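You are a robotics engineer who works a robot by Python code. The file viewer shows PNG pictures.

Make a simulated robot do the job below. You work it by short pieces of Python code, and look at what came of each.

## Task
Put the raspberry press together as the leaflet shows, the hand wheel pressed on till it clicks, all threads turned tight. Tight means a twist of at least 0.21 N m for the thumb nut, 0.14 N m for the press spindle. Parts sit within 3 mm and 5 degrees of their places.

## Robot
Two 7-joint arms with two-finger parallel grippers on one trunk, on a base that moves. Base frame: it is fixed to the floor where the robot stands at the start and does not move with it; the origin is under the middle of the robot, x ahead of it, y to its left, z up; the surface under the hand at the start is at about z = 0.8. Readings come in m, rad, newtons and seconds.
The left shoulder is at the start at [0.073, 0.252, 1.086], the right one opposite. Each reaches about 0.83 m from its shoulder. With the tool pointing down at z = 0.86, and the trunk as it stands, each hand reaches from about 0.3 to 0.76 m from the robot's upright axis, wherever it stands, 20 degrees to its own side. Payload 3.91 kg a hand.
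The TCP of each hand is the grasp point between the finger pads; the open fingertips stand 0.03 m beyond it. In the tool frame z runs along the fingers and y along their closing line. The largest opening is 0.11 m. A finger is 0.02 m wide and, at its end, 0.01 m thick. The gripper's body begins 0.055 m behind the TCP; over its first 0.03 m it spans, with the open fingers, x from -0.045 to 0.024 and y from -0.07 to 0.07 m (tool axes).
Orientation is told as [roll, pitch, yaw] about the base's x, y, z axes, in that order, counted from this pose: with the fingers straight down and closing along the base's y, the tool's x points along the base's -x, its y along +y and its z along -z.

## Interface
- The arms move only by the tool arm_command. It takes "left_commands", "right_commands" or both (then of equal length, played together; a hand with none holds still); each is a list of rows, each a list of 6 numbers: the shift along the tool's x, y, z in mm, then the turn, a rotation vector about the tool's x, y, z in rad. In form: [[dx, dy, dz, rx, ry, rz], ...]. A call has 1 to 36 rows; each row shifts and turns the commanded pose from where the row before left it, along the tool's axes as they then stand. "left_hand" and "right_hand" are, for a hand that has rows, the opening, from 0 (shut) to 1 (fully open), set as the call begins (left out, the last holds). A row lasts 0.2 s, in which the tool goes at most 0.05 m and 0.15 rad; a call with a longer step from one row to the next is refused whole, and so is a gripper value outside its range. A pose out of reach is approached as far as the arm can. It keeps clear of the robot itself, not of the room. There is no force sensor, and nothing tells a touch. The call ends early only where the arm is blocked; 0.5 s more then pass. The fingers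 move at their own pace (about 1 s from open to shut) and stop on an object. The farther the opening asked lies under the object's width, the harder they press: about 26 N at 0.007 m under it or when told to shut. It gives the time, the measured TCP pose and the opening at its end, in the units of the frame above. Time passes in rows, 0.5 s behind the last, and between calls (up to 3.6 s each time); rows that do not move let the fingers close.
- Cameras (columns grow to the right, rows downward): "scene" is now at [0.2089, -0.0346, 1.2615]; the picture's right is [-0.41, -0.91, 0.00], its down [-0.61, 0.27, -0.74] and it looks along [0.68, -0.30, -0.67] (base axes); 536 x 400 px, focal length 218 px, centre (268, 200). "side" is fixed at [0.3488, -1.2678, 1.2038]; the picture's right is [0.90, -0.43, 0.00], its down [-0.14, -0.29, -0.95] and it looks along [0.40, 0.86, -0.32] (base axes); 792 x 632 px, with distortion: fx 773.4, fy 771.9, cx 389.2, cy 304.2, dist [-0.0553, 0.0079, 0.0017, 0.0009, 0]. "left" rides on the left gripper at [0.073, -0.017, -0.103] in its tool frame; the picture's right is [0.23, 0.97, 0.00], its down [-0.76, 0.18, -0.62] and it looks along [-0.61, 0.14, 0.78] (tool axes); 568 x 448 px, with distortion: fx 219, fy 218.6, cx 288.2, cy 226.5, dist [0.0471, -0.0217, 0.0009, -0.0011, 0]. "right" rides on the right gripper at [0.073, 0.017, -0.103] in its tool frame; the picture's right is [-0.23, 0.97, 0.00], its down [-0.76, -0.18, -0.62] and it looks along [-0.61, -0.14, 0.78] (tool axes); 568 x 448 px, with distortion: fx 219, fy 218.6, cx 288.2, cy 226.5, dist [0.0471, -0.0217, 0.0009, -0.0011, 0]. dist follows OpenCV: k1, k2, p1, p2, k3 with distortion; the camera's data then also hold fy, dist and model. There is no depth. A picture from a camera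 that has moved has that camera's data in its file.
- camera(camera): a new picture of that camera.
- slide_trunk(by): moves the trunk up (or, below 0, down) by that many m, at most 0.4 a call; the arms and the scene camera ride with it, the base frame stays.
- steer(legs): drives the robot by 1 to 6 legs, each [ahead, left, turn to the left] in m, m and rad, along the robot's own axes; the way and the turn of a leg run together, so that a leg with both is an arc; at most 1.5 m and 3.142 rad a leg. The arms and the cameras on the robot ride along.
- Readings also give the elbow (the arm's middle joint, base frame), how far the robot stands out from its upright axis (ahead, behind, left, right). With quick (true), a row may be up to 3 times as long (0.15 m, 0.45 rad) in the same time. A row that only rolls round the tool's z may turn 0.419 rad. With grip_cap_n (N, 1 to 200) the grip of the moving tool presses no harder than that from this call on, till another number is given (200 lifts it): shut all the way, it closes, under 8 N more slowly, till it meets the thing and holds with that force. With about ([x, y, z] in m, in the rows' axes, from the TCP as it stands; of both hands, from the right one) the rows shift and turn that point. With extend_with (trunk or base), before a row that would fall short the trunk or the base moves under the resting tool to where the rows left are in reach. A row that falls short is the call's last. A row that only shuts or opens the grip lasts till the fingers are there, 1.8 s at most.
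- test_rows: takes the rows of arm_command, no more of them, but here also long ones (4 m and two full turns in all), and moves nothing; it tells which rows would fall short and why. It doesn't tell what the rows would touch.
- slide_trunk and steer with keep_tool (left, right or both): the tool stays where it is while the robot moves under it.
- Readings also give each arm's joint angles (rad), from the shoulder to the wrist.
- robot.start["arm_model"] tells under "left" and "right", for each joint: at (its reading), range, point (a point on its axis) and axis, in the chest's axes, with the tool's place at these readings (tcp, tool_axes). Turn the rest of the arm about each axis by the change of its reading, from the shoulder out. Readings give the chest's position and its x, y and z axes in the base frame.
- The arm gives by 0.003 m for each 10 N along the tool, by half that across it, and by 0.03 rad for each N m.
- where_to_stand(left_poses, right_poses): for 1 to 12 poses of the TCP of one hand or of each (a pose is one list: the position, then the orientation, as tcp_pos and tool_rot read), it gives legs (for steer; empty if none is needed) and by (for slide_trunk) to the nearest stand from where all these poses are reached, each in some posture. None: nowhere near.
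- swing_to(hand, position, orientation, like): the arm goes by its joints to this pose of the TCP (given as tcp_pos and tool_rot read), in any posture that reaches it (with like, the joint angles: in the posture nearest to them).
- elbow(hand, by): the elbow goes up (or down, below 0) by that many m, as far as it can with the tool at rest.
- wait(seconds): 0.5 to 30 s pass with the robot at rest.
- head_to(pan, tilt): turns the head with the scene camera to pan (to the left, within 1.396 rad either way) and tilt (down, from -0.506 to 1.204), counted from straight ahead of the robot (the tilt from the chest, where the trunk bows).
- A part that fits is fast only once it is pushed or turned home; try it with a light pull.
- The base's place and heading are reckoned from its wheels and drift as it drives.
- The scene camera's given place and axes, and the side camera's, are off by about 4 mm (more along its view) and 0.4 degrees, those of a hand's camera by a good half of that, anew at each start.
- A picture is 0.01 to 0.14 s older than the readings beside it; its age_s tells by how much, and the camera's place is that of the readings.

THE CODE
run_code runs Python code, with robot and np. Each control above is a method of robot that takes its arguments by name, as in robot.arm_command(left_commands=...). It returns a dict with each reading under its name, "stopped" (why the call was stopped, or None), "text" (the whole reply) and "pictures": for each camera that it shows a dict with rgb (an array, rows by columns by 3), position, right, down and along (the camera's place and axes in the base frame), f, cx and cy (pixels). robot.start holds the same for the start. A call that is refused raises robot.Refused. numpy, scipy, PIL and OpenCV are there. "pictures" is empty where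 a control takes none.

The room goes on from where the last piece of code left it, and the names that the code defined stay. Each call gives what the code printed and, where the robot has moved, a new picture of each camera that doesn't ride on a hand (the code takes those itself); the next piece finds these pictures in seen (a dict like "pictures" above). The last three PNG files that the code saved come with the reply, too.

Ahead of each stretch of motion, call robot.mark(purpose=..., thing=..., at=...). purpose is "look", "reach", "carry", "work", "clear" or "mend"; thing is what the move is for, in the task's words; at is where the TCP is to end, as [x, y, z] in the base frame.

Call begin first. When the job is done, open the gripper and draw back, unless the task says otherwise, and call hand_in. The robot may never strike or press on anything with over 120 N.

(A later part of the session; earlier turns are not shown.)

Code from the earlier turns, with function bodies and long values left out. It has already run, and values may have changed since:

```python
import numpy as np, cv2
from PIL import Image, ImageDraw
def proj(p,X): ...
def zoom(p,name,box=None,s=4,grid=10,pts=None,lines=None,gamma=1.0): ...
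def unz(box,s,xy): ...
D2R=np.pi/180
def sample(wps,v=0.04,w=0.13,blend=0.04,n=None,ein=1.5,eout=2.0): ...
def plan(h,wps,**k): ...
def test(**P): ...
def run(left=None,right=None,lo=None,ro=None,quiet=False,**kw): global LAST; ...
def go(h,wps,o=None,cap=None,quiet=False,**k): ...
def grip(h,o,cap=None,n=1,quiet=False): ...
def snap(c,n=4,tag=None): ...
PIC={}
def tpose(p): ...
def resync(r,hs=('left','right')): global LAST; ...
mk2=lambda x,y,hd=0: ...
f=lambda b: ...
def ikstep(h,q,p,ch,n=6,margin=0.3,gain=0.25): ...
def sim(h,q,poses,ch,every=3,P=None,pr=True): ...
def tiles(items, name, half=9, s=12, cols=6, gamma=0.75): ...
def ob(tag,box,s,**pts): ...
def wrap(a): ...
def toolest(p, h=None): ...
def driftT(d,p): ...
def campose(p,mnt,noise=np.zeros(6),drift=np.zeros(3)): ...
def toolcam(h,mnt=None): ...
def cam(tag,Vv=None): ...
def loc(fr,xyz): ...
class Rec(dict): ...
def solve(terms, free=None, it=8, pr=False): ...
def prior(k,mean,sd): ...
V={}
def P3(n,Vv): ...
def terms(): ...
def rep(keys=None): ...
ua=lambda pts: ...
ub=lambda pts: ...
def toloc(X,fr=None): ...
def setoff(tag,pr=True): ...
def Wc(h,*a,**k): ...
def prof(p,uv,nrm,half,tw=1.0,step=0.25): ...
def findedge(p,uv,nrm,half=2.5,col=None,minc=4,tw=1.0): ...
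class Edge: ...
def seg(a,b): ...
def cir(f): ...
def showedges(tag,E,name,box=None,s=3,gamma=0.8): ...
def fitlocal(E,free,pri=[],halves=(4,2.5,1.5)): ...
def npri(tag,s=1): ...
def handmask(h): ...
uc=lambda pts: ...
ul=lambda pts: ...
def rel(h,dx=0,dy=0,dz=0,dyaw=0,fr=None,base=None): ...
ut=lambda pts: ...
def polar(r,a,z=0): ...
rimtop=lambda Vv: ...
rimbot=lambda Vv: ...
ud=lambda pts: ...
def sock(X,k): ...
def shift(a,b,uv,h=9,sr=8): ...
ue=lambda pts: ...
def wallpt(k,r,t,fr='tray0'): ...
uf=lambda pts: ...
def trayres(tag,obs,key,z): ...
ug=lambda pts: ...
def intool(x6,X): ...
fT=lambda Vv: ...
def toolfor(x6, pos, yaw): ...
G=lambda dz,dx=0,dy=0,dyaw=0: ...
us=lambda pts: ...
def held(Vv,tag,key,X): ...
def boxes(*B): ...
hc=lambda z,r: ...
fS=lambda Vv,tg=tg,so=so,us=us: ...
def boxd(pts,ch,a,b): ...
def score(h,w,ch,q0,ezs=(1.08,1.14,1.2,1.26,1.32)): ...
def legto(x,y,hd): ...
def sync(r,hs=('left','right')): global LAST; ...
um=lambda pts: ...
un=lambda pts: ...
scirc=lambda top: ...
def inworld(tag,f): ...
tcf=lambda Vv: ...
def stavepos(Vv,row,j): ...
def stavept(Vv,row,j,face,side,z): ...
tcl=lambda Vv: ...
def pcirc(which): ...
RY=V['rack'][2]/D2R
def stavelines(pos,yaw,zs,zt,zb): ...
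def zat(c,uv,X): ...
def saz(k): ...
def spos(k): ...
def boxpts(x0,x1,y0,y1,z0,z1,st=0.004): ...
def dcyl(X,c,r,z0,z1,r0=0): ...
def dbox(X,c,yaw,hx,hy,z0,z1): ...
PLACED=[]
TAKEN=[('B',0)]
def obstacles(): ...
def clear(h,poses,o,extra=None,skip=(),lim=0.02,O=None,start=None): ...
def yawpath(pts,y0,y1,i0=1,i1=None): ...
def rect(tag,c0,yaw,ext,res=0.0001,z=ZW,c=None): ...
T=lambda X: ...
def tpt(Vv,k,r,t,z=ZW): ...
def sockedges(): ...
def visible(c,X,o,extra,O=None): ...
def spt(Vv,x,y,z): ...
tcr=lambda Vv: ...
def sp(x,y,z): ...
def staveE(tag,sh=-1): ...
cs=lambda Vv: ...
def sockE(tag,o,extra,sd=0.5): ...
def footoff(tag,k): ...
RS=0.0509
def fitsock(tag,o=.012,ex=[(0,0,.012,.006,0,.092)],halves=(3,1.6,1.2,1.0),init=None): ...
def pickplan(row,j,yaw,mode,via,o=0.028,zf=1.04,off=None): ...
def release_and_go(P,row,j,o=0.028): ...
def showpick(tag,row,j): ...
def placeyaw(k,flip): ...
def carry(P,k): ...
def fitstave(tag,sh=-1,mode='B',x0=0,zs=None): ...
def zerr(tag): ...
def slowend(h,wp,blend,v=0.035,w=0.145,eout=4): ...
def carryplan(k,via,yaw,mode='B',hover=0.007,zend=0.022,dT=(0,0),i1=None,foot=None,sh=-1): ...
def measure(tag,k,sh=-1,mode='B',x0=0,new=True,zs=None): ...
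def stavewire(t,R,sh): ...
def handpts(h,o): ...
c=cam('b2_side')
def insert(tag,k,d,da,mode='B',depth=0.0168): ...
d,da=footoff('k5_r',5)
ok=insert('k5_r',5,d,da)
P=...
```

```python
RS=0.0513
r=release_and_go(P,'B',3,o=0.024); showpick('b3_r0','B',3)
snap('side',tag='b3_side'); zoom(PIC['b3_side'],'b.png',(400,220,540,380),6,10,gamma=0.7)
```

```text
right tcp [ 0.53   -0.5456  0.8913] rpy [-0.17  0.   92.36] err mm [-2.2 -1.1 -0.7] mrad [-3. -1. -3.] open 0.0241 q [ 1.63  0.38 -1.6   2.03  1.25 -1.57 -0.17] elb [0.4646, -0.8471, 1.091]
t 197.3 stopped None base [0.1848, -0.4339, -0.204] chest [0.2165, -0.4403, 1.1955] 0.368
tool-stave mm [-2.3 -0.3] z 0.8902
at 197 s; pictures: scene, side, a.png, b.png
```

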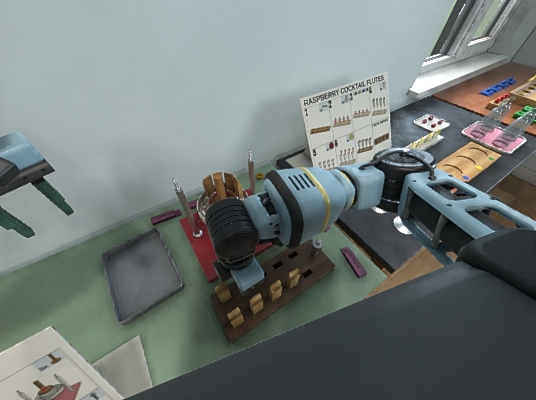

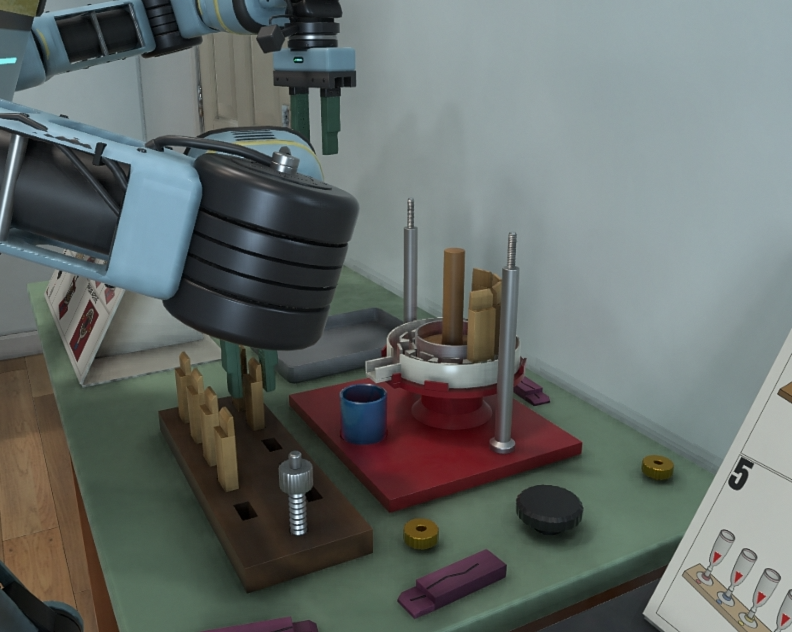

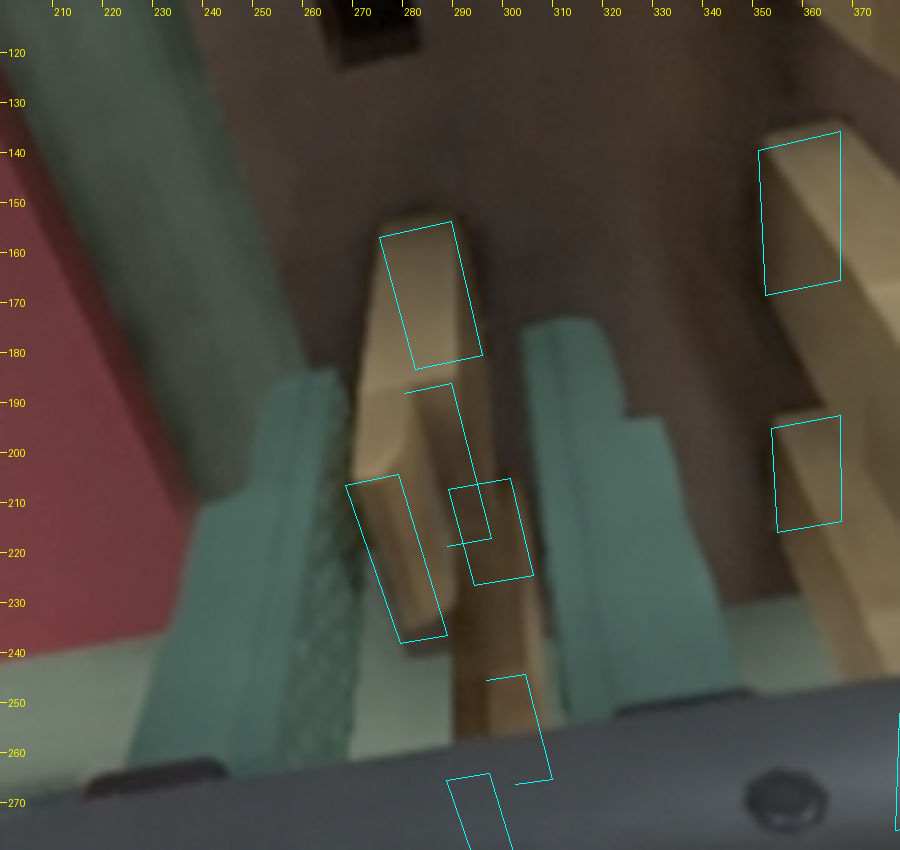

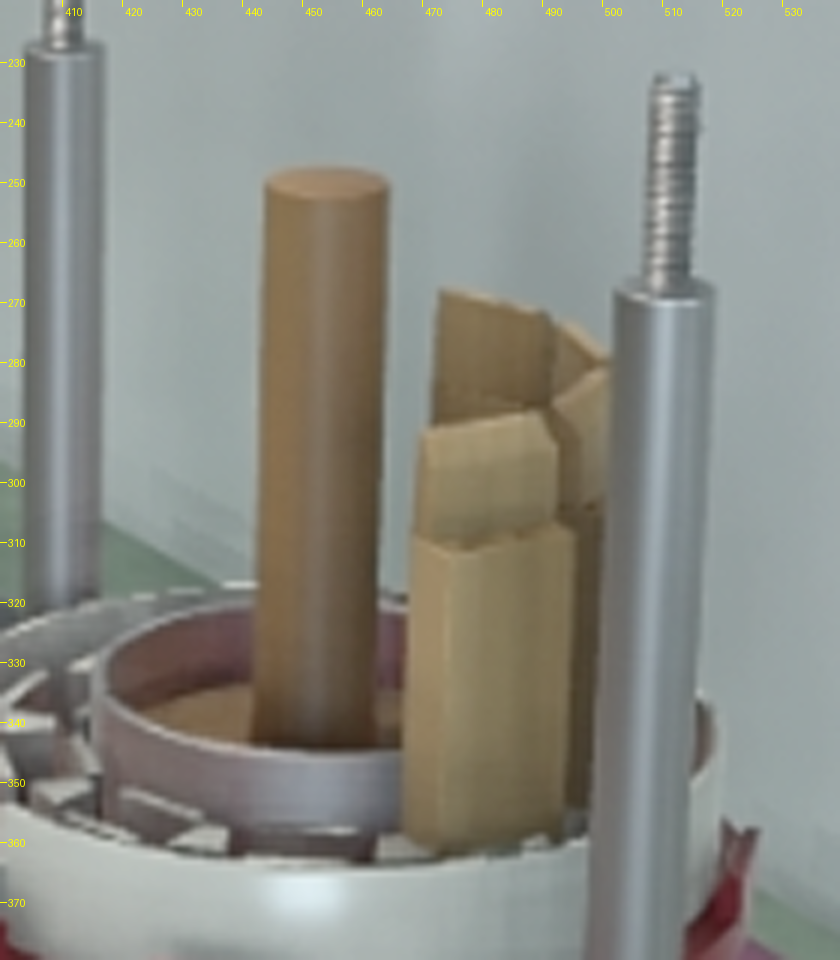

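```python
r=run(right=[rel('right',0.0015,0,0)],ro=0.0); TAKEN.append(('B',3))
P=carryplan(6,[[0.565,-0.545,1.008],[0.725,-0.548,1.018]],placeyaw(6,1),dT=(0.0002,0),foot=0.0880,sh=1); print(np.c_[P[:,:3],P[:,5]/D2R].round(3)[-6:])
```

```text
right tcp [ 0.5304 -0.5442  0.8918] rpy [-0.11  0.   92.36] err mm [-3.3  0.3 -0.2] mrad [-2. -1. -3.] open 0.011 q [ 1.63  0.38 -1.6   2.02  1.25 -1.57 -0.17] elb [0.4646, -0.8471, 1.091]
t 198.0 stopped None base [0.1848, -0.4339, -0.204] chest [0.2166, -0.4403, 1.1955] 0.368
  clearances mm(row): stave-sieve 5(18), fing-s5 5(20), stave-s5 5(18), tips-s5 7(18), cam-postL 12(20), tips-stem 15(15), fing-stem 15(16)
  clearances mm(row): stave-tray 4(19)
  19 [ 0.771 -0.55   0.988] -34 q [ 1.85 -0.02 -1.42  0.89  1.4  -1.64  1.28] elb [ 0.516 -0.723  1.163] err 0.0 clear 0.359
  min clear 0.239 max err 0.0
rows 20
[[  0.725  -0.548   1.016 -13.142]
 [  0.743  -0.549   1.015 -21.144]
 [  0.759  -0.549   1.013 -28.149]
 [  0.77   -0.55    1.005 -33.099]
 [  0.771  -0.55    0.993 -33.648]
 [  0.771  -0.55    0.988 -33.648]]
at 198 s; pictures: scene, side
```

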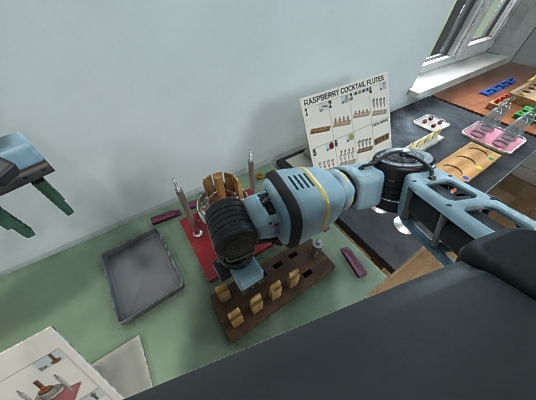

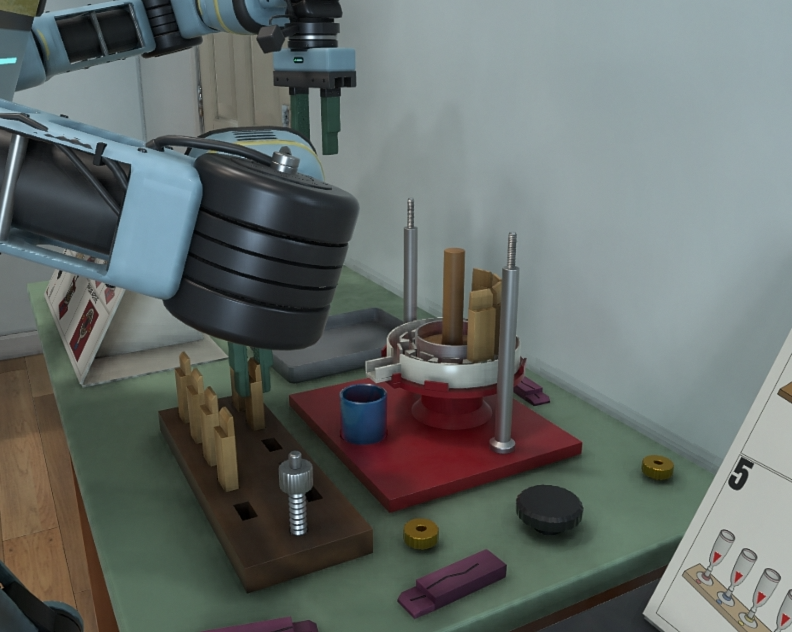

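```python
r=carry(P,6); d,da=measure('k6_r',6,sh=1,x0=0.0002,zs=0.0163)
```

```text
right tcp [ 0.7709 -0.5513  0.9881] rpy [  0.06   0.23 -33.69] err mm [-0.3 -1.5 -0.4] mrad [ 0.  3. -1.] open 0.011 q [ 1.83 -0.02 -1.38  0.89  1.37 -1.65  1.27] elb [0.5151, -0.7212, 1.1586]
t 202.3 stopped None base [0.1848, -0.4339, -0.204] chest [0.2151, -0.4405, 1.1955] 0.367
n [5, 7, 7, 3] rms [0.1, 0.63, 0.92, 0.1]
stT [ 0.6 -0.3 16.1  2.3 -4.5 -0. ]
k6_r n 103 rms 0.2 noise [-0.2  1.2  0.5  0.1  0.1 -0. ] tool [ 0.7726 -0.5516  0.988 ] [  0.13   0.26 -33.38] off [ 1.4 -1.8 -0.5]
foot-socket world mm [-0.    0.56  6.41] radial,tang [0.46 0.31] dyaw -0.01 lean mrad [-0.  0.]
at 202 s; pictures: scene, side, a.png
```

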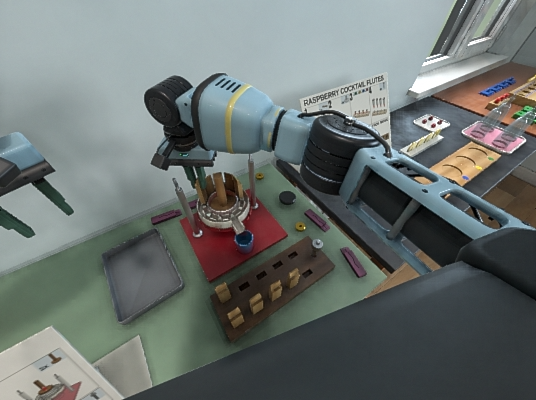

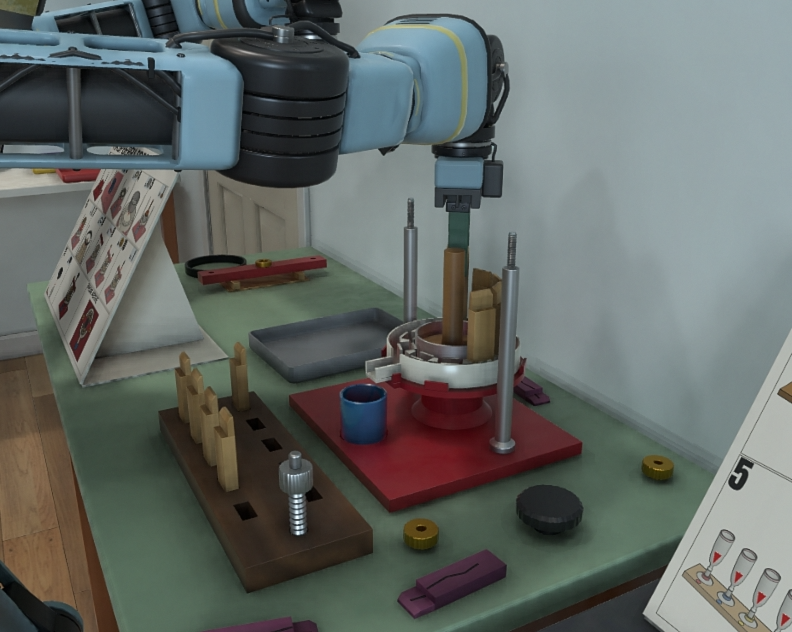

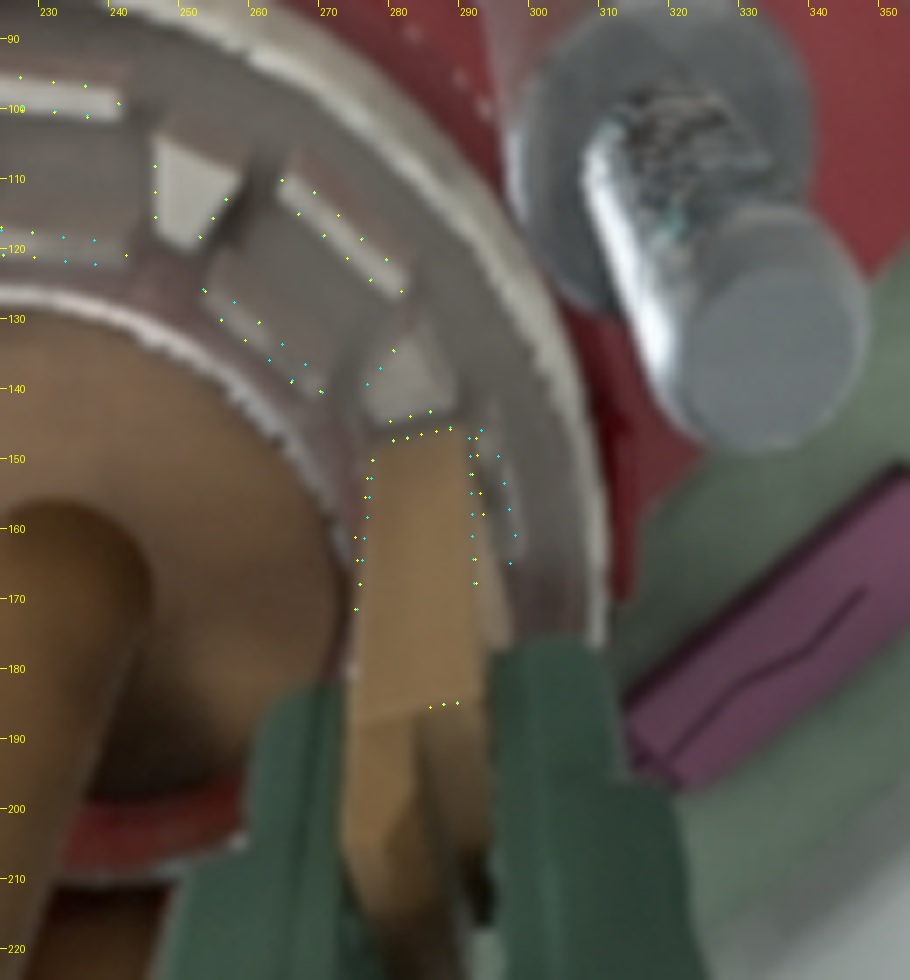

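```python
V['stT'][4]+=0.002; d,da=footoff('k6_r',6)
ok=insert('k6_r',6,d,da)
if ok:
    OFFR=np.array([0.0003,-0.0035,-0.0012,-0.001,-0.001,0.003])
    P=pickplan('B',4,RY+90,'A',[[0.73,-0.55,1.043],[0.565,-0.505,1.005]],o=0.022,zf=1.038,off=OFFR-[0,0,0.002,0,0,0]); print(np.c_[P[:,:3],P[:,5]/D2R].round(3)[:8])
```

```text
foot-socket world mm [-0.12  0.64  6.41] radial,tang [0.46 0.45] dyaw -0.01 lean mrad [-1.7  1.1]
err before [ 0.1 -1.2 -1.   1.3  3.4  0.1] after [-1.7 -1.2 -1.   3.  -1.2  2. ]
k6_r2 n 102 rms 0.18 noise [ 0.8  1.4 -0.   0.3 -0.2 -0.8] tool [ 0.7719 -0.552   0.9766] [  0.25  -0.01 -33.32] off [ 0.5 -1.6 -1. ]
foot-socket world mm [-0.43  0.18 -5.07] radial,tang [-0.09  0.45] dyaw 0.05 lean mrad [3.4 0.3]
end err [-1.7 -0.4  0.3  7.6 -1.4  1.3]
k6_r3 n 106 rms 0.27 noise [ 0.5  0.4  0.5 -0.1 -0.1 -0.6] tool [ 0.7717 -0.5522  0.966 ] [  0.49  -0.03 -33.34] off [ 0.3 -1.8  0.8]
foot-socket world mm [ -0.42   0.19 -15.58] radial,tang [-0.07  0.46] dyaw 0.02 lean mrad [6.  3.6]
OK
  clearances mm(row): tips-B4 1(18), tips-s6 5(0), fing-s6 5(0), fing-s5 5(0), tips-s5 7(0), fing-B4 12(19), cam-postL 13(0), fing-stem 14(0), tips-stem 15(3)
  19 [ 0.534 -0.494  0.909] 93 q [ 1.7   0.22 -1.62  1.94  1.32 -1.56 -0.1 ] elb [ 0.489 -0.8    1.11 ] err 0.0 clear 0.191
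  min clear 0.191 max err 0.0
rows 20
[[  0.771  -0.55    0.977 -33.648]
 [  0.771  -0.55    1.008 -33.648]
 [  0.762  -0.55    1.037 -29.383]
 [  0.744  -0.55    1.041 -21.21 ]
 [  0.726  -0.547   1.04  -13.037]
 [  0.708  -0.544   1.037  -4.864]
 [  0.691  -0.539   1.034   3.309]
 [  0.673  -0.535   1.03   11.482]]
at 204 s; pictures: scene, side, a.png
```

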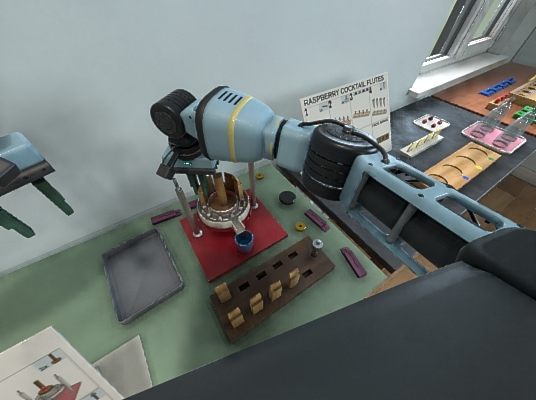

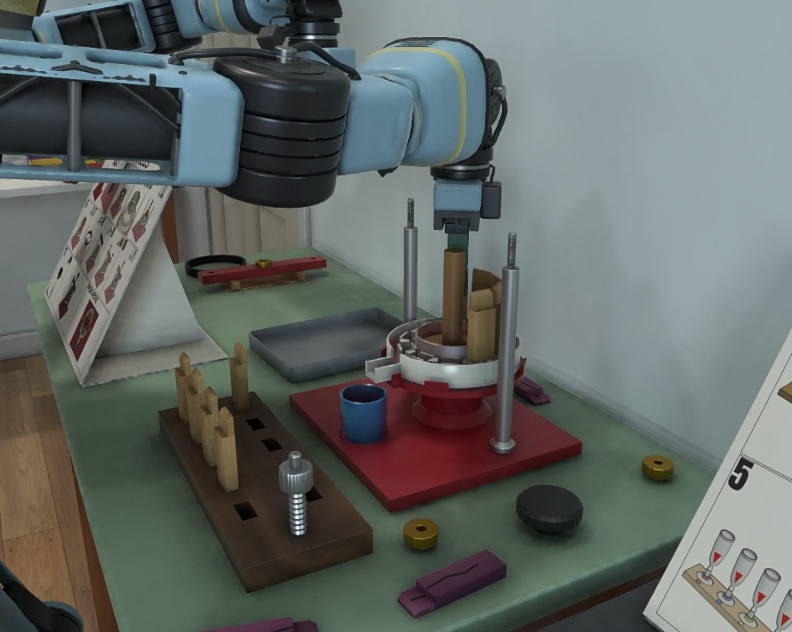

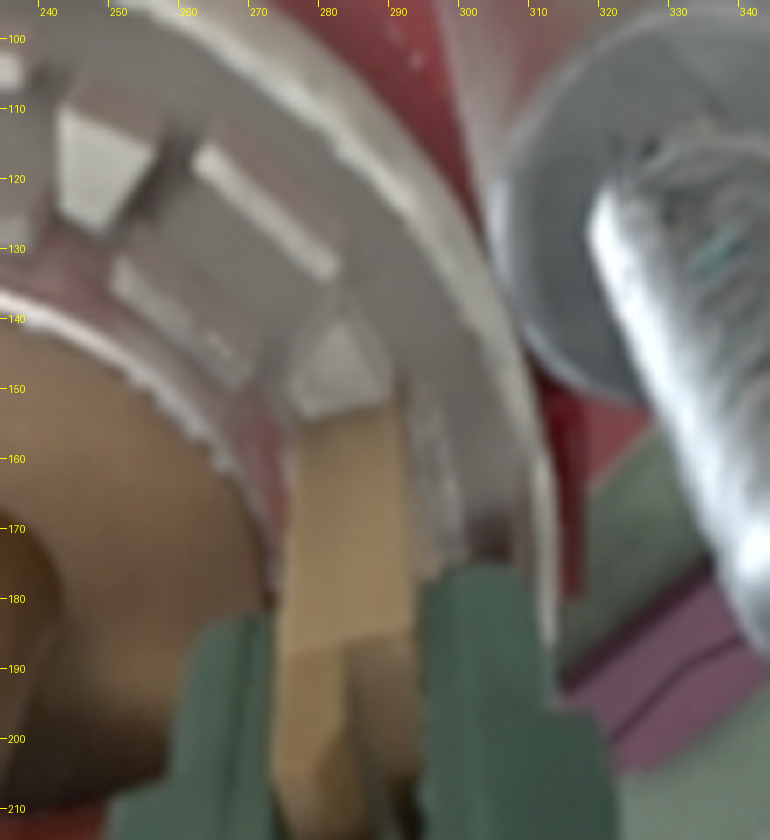

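```python
RS=0.0516
r=release_and_go(P,'B',4,o=0.024); showpick('b4_r0','B',4)
snap('side',tag='b4_side'); c=cam('b4_side'); uv=proj(c,np.r_[stavepos(V,'B',4)[:2],0.875]); zoom(PIC['b4_side'],'b.png',(uv[0]-50,uv[1]-50,uv[0]+50,uv[1]+50),8,10,gamma=0.7)
```

```text
right tcp [ 0.5319 -0.4957  0.9092] rpy [-0.17  0.   92.48] err mm [-2.1 -1.3  0. ] mrad [-4. -1. -2.] open 0.0241 q [ 1.66  0.23 -1.58  1.95  1.29 -1.6  -0.1 ] elb [0.482, -0.8, 1.0978]
t 209.4 stopped None base [0.1848, -0.4339, -0.204] chest [0.215, -0.4402, 1.1957] 0.37
tool-stave mm [ 1.6 -0.3] z 0.9086
at 209 s; pictures: scene, side, a.png, b.png
```

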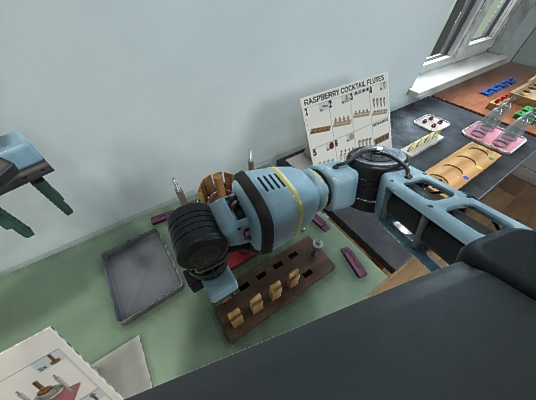

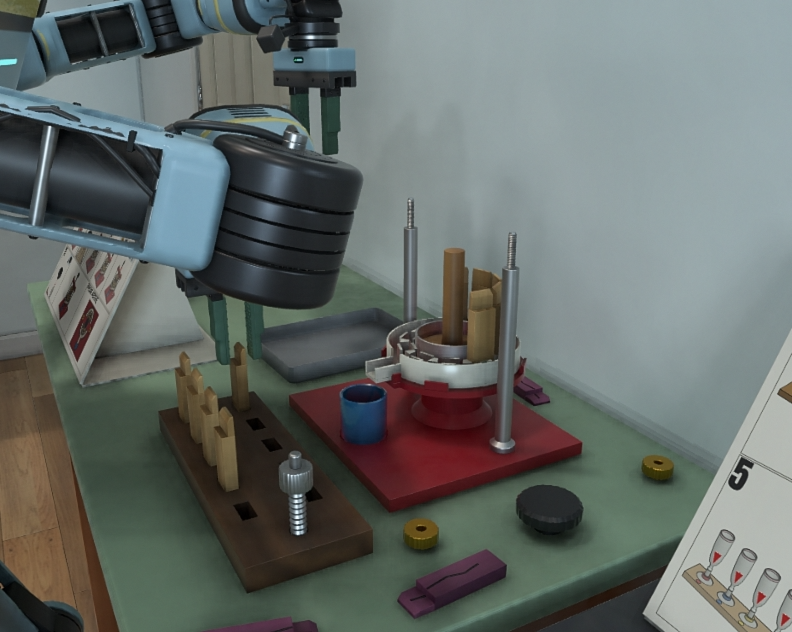

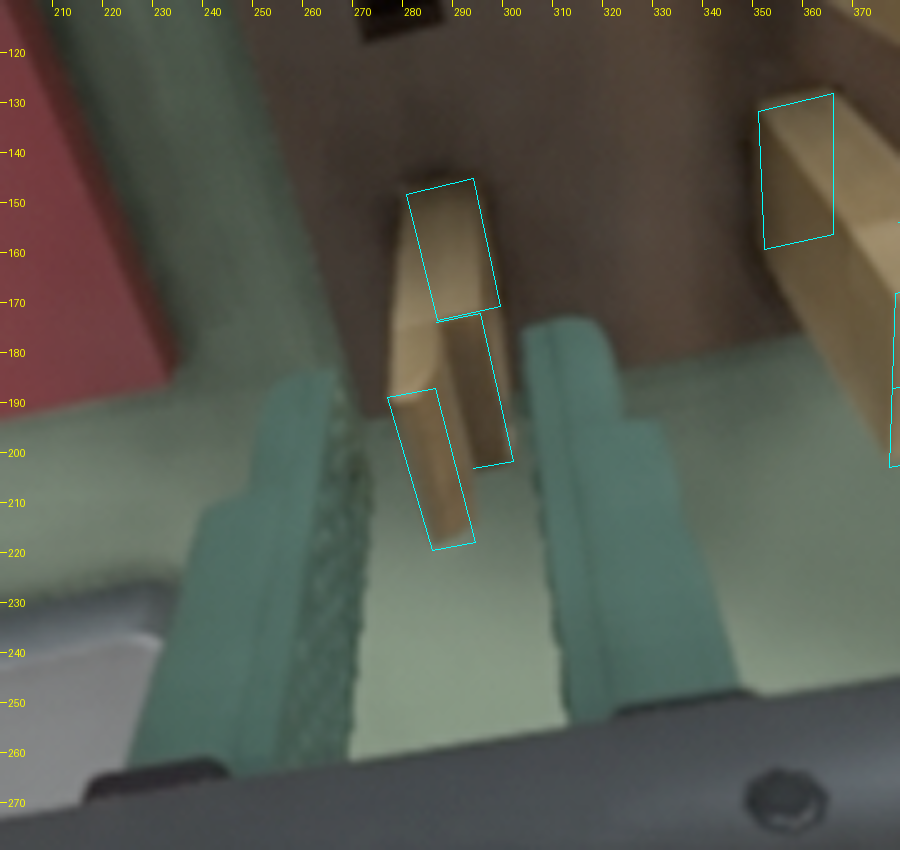

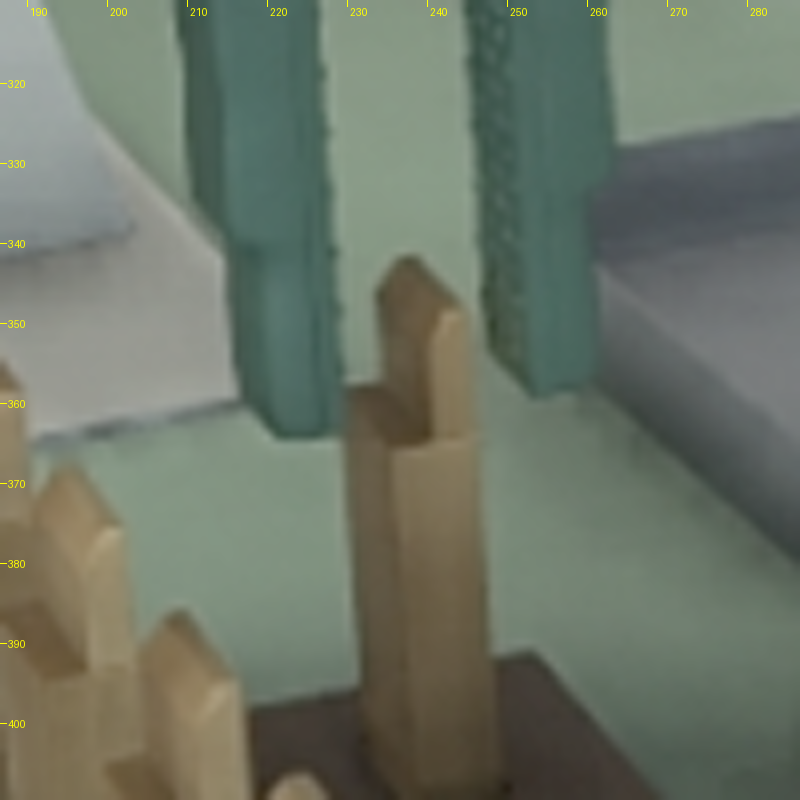

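```python
r=run(right=[rel('right',0.0013,0,0)],ro=0.0); TAKEN.append(('B',4)); assert r['right_opening']<0.007
P=carryplan(7,[[0.56,-0.503,1.022],[0.69,-0.540,1.034]],placeyaw(7,1),'A',dT=(0.0002,0),foot=0.1055,sh=1); print(np.c_[P[:,:3],P[:,5]/D2R].round(3)[-6:])
```

```text
right tcp [ 0.533  -0.4955  0.9094] rpy [-0.17  0.   92.48] err mm [-2.3 -1.1  0.2] mrad [-4. -1. -2.] open 0.0049 q [ 1.66  0.23 -1.58  1.95  1.29 -1.6  -0.1 ] elb [0.4889, -0.7991, 1.0993]
t 210.0 stopped None base [0.1848, -0.4339, -0.204] chest [0.2151, -0.4401, 1.1957] 0.37
  clearances mm(row): body-postL 4(16), stave-sieve 5(14), stave-s6 5(14), tips-s6 7(16), fing-s6 13(16)
  clearances mm(row): stave-tray 4(15)
  15 [ 0.741 -0.544  1.006] 2 q [ 1.88  0.06 -1.44  1.1   1.46 -1.66  0.79] elb [ 0.512 -0.749  1.172] err 0.0 clear 0.348
  min clear 0.193 max err 0.0
rows 16
[[ 0.685 -0.537  1.032 21.876]
 [ 0.707 -0.541  1.032 14.126]
 [ 0.726 -0.543  1.03   7.343]
 [ 0.74  -0.544  1.022  2.717]
 [ 0.741 -0.544  1.01   2.352]
 [ 0.741 -0.544  1.006  2.352]]
at 210 s; pictures: scene, side
```

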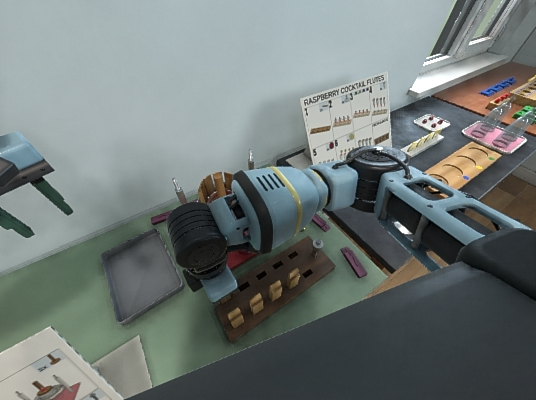

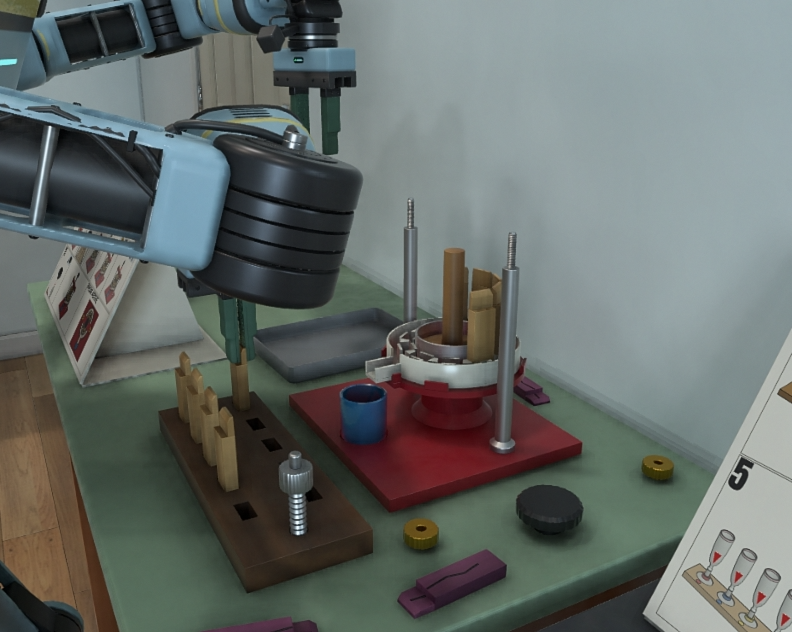

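```python
OFFP=np.array([0.0009,-0.0018,0.0,0.001,-0.001,0.004])
P=carryplan(7,[[0.56,-0.503,1.022],[0.69,-0.540,1.034]],placeyaw(7,1),'A',dT=(0.0002,0),foot=0.1055,sh=1)
r=carry(P,7); d,da=measure('k7_r',7,sh=1,mode='A',x0=0.0002,zs=0.0338)
```

```text
clearances mm(row): body-postL 4(16), stave-sieve 5(14), stave-s6 5(14), tips-s6 7(16), fing-s6 13(16)
  clearances mm(row): stave-tray 4(15)
  15 [ 0.741 -0.544  1.006] 2 q [ 1.88  0.06 -1.44  1.1   1.46 -1.66  0.78] elb [ 0.512 -0.749  1.173] err 0.0 clear 0.349
  min clear 0.193 max err 0.0
rows 16
right tcp [ 0.7387 -0.5467  1.0057] rpy [ 0.   -0.29  2.23] err mm [-2.1 -2.3 -0.6] mrad [ 1. -6. -3.] open 0.0049 q [ 1.84  0.08 -1.37  1.13  1.4  -1.7   0.8 ] elb [0.5125, -0.7539, 1.164]
t 213.5 stopped None base [0.1848, -0.4339, -0.204] chest [0.2172, -0.4406, 1.196] 0.369
n [5, 7, 7, 3] rms [0.18, 0.66, 0.77, 0.05]
stT [ 0.1  2.8 33.7  1.7 -1.3 -0.2]
k7_r n 87 rms 0.21 noise [ 0.6  0.7  1.   0.2 -0.1 -0.3] tool [ 0.7403 -0.5471  1.0061] [-0.02 -0.26  2.52] off [-0.5 -2.6 -0.2]
foot-socket world mm [-0.7  -1.12  6.86] radial,tang [-1.09  0.75] dyaw -0.1 lean mrad [ 5.8 -1.7]
at 214 s; pictures: scene, side, a.png
```

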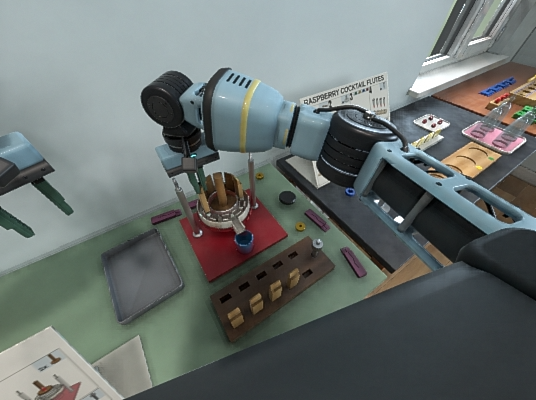

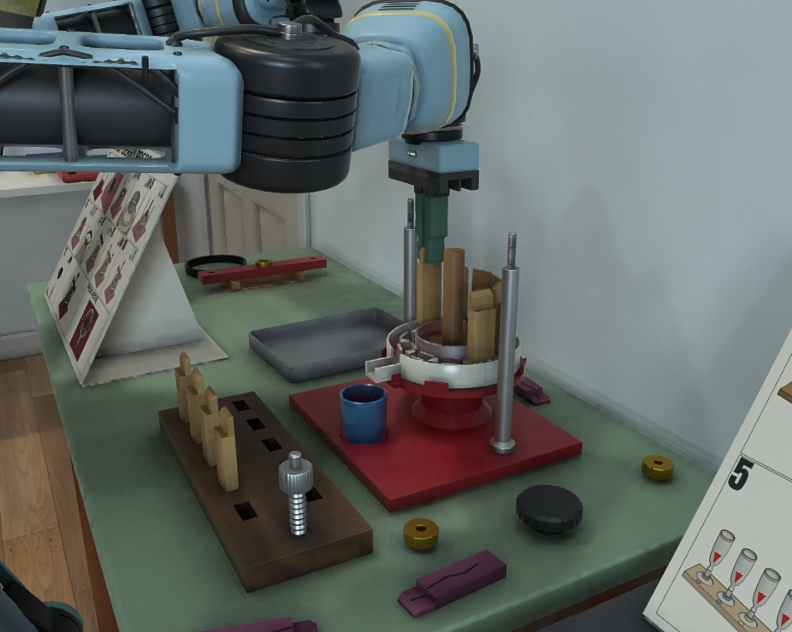

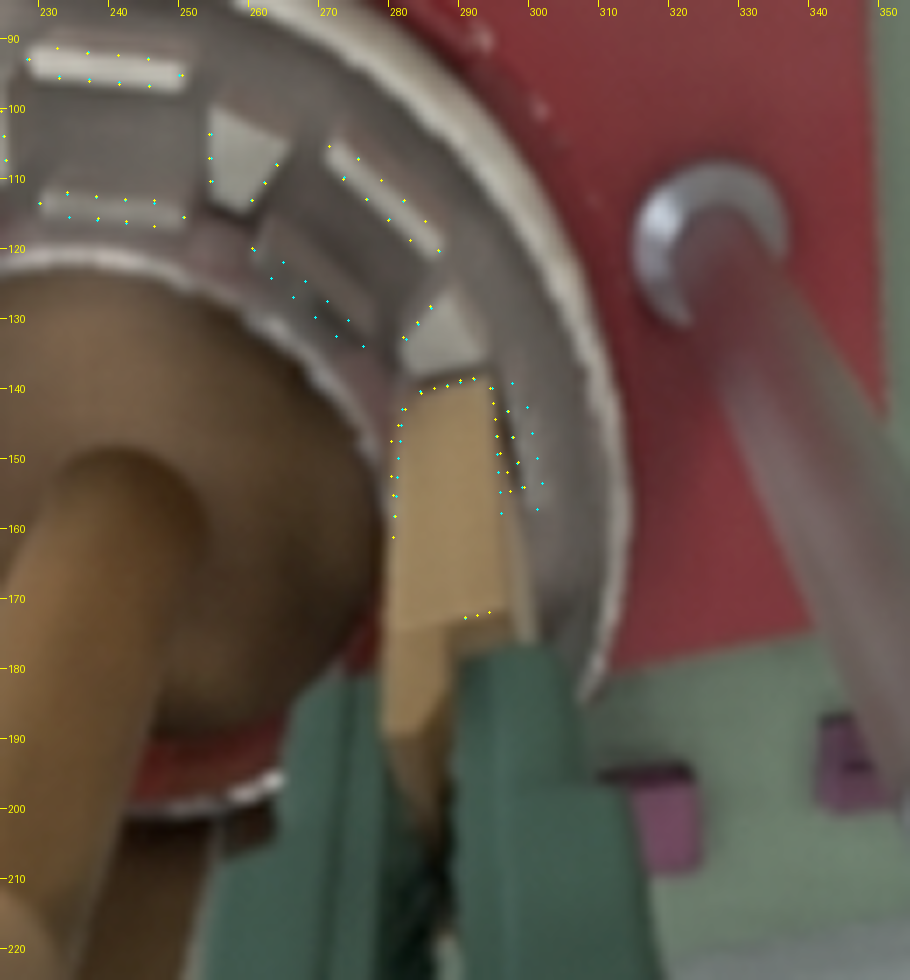

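```python
ok=insert('k7_r',7,d*[1,0.9,1],da,'A',depth=0.0148)
if ok:
    OFFR=np.array([-0.0008,-0.0035,-0.0006,-0.002,-0.001,0.003])
    P=pickplan('F',4,RY+90,'B',[[0.69,-0.54,1.04],[0.51,-0.503,0.995]],o=0.024,zf=1.038); print(np.c_[P[:,:3],P[:,5]/D2R].round(3)[:8]); test(right=P)
```

```text
err before [-2.6 -1.5 -1.2  0.6 -5.4 -2.3] after [-3.1 -2.2 -0.6  0.5 -5.8  0.9]
k7_r2 n 86 rms 0.26 noise [ 1.3  1.4  0.2  0.6 -0.3 -0.8] tool [ 0.7411 -0.5461  0.9946] [ 0.01 -0.3   2.68] off [-0.4 -2.7 -0.4]
foot-socket world mm [ 0.18 -0.08 -4.65] radial,tang [-0.09 -0.18] dyaw 0.06 lean mrad [ 6.5 -1.3]
end err [-1.9 -1.7 -0.8  0.9 -6.7  0.1]
k7_r3 n 82 rms 0.29 noise [-0.3  0.9  0.4  0.5  0.1 -1.1] tool [ 0.7408 -0.5462  0.9843] [ 0.02 -0.32  2.62] off [-0.7 -2.7 -0.4]
foot-socket world mm [ -0.11  -0.13 -14.93] radial,tang [-0.13  0.12] dyaw -0.01 lean mrad [ 7. -1.]
OK
  clearances mm(row): tips-s7 3(0), tips-F4 6(15), fing-F4 6(15), body-postL 7(0), fing-postL 9(1), fing-stem 10(0), tips-s6 10(0), tips-postL 14(2), fing-s7 15(0)
  15 [ 0.472 -0.497  0.893] 93 q [ 1.65  0.25 -1.68  2.13  1.24 -1.57  0.08] elb [ 0.484 -0.806  1.092] err 0.0 clear 0.198
  min clear 0.198 max err 0.0
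rows 16
[[ 0.742 -0.543  0.996  2.41 ]
 [ 0.74  -0.543  1.027  2.909]
 [ 0.715 -0.542  1.039 10.252]
 [ 0.689 -0.539  1.037 18.237]
 [ 0.663 -0.534  1.033 26.223]
 [ 0.637 -0.529  1.027 34.208]
 [ 0.612 -0.524  1.02  42.193]
 [ 0.586 -0.519  1.014 50.179]]
right 16 every row is in reach
at 216 s; pictures: scene, side, a.png
```

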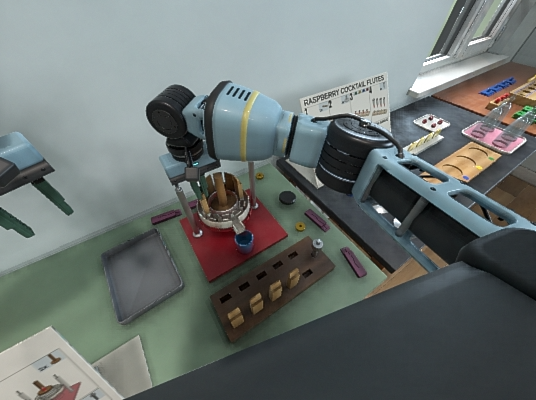

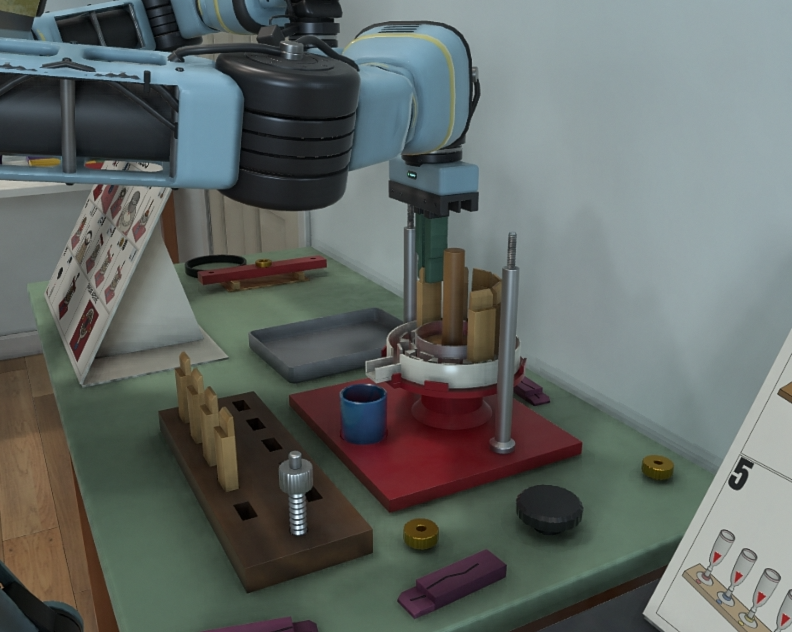

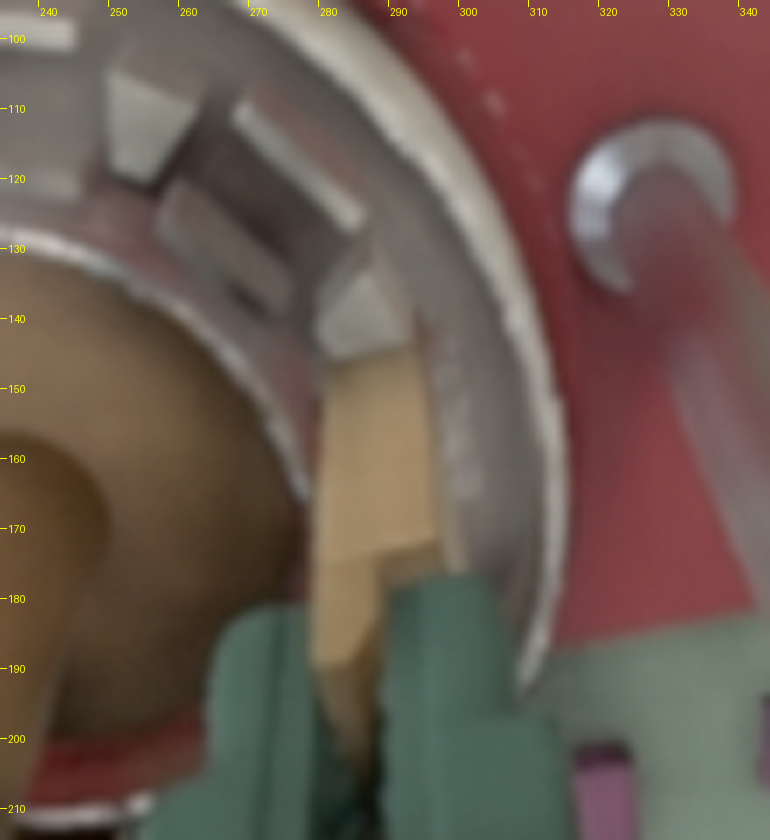

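```python
r=release_and_go(P,'F',4,o=0.024); showpick('f4_r0','F',4)
snap('side',tag='f4_side'); zoom(PIC['f4_side'],'b.png',(400,220,540,380),6,10,gamma=0.7)
```

```text
right tcp [ 0.4707 -0.4997  0.8934] rpy [-0.11  0.06 92.59] err mm [-1.4 -2.2  0.8] mrad [-4.  0.  0.] open 0.0238 q [ 1.61  0.26 -1.65  2.14  1.22 -1.61  0.07] elb [0.4764, -0.8061, 1.0829]
t 220.2 stopped None base [0.1848, -0.4339, -0.204] chest [0.2156, -0.4393, 1.1963] 0.366
tool-stave mm [ 0.3 -2.3] z 0.8924
at 220 s; pictures: scene, side, a.png, b.png
```

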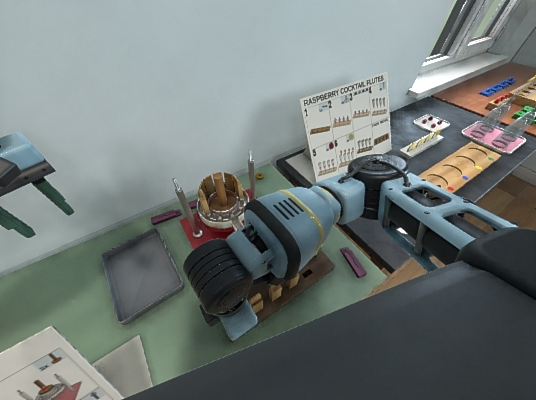

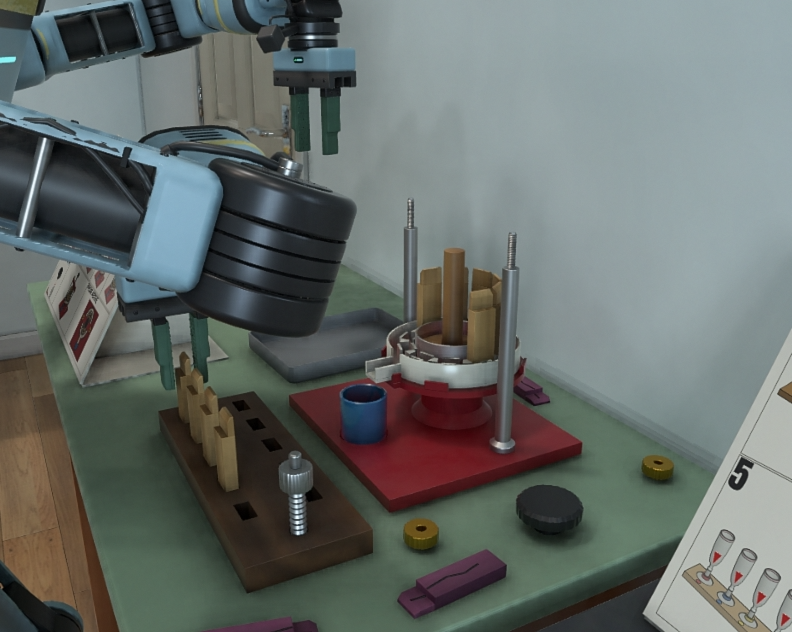

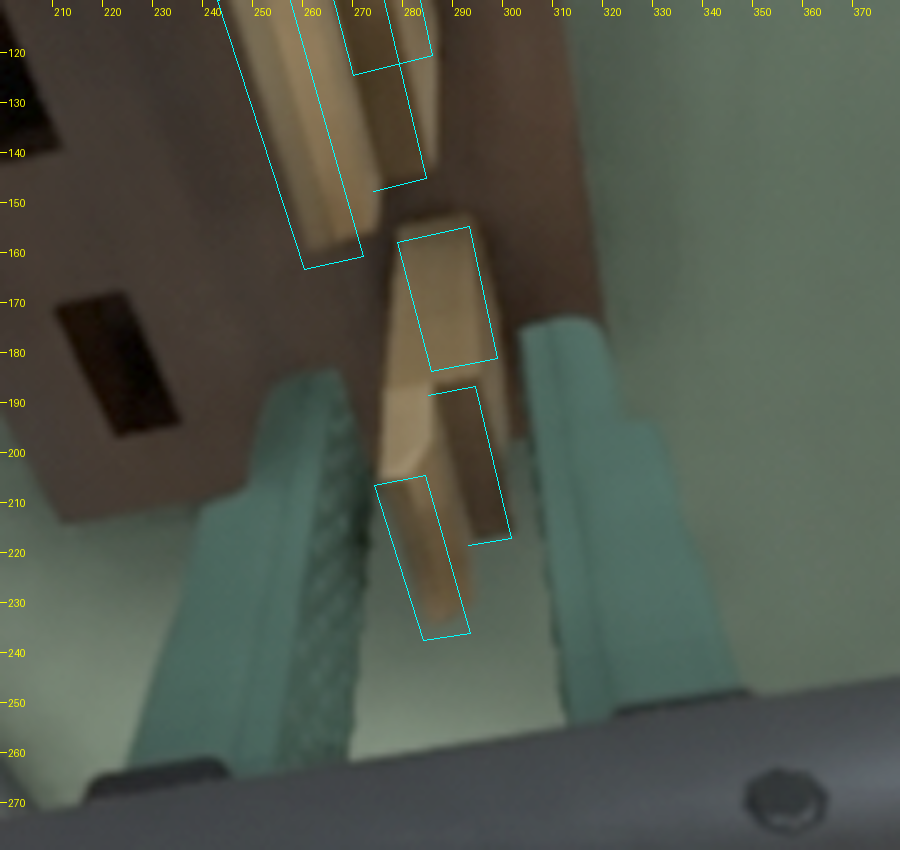

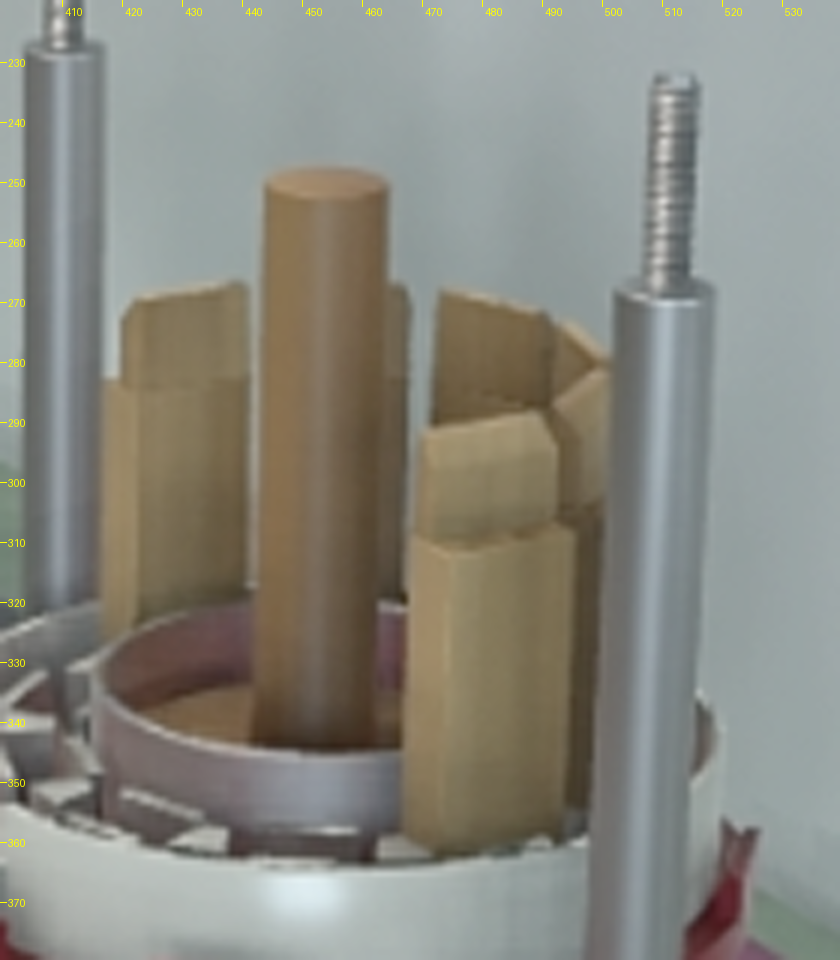

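```python
r=run(right=[rel('right',-0.0009,0.0005,0)],ro=0.0); TAKEN.append(('F',4)); assert 0.010<r['right_opening']<0.013
OFFP=np.array([-0.0005,-0.0027,-0.0003,0.001,-0.004,0.004])
P=carryplan(8,[[0.51,-0.505,1.005],[0.66,-0.54,1.018]],placeyaw(8,1),dT=(-0.0006,0),foot=0.0897,sh=1); print(np.c_[P[:,:3],P[:,5]/D2R].round(3))
```

```text
right tcp [ 0.4701 -0.4995  0.8934] rpy [-0.11  0.06 92.59] err mm [-1.1 -2.5  0.8] mrad [-4.  0.  0.] open 0.011 q [ 1.61  0.26 -1.65  2.14  1.22 -1.61  0.07] elb [0.4761, -0.8082, 1.0835]
t 220.9 stopped None base [0.1848, -0.4339, -0.204] chest [0.2156, -0.4394, 1.1963] 0.366
  clearances mm(row): stave-sieve 5(11), stave-s7 5(11), fing-s7 6(13), body-postL 7(13), tips-s7 8(11)
  clearances mm(row): stave-tray 4(12)
  12 [ 0.712 -0.552  0.991] 38 q [ 1.83  0.16 -1.44  1.3   1.44 -1.66  0.26] elb [ 0.504 -0.779  1.159] err 0.0 clear 0.331
  min clear 0.199 max err 0.0
rows 13
[[ 0.471 -0.497  0.904 92.584]
 [ 0.473 -0.497  0.934 91.932]
 [ 0.488 -0.5    0.963 86.016]
 [ 0.507 -0.505  0.99  79.442]
 [ 0.536 -0.511  1.005 72.488]
 [ 0.568 -0.518  1.01  66.093]
 [ 0.6   -0.526  1.013 59.894]
 [ 0.632 -0.534  1.015 53.691]
 [ 0.665 -0.541  1.016 47.472]
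 [ 0.693 -0.548  1.015 42.034]
 [ 0.71  -0.552  1.007 38.631]
 [ 0.712 -0.552  0.995 38.41 ]
 [ 0.712 -0.552  0.991 38.41 ]]
at 221 s; pictures: scene, side
```

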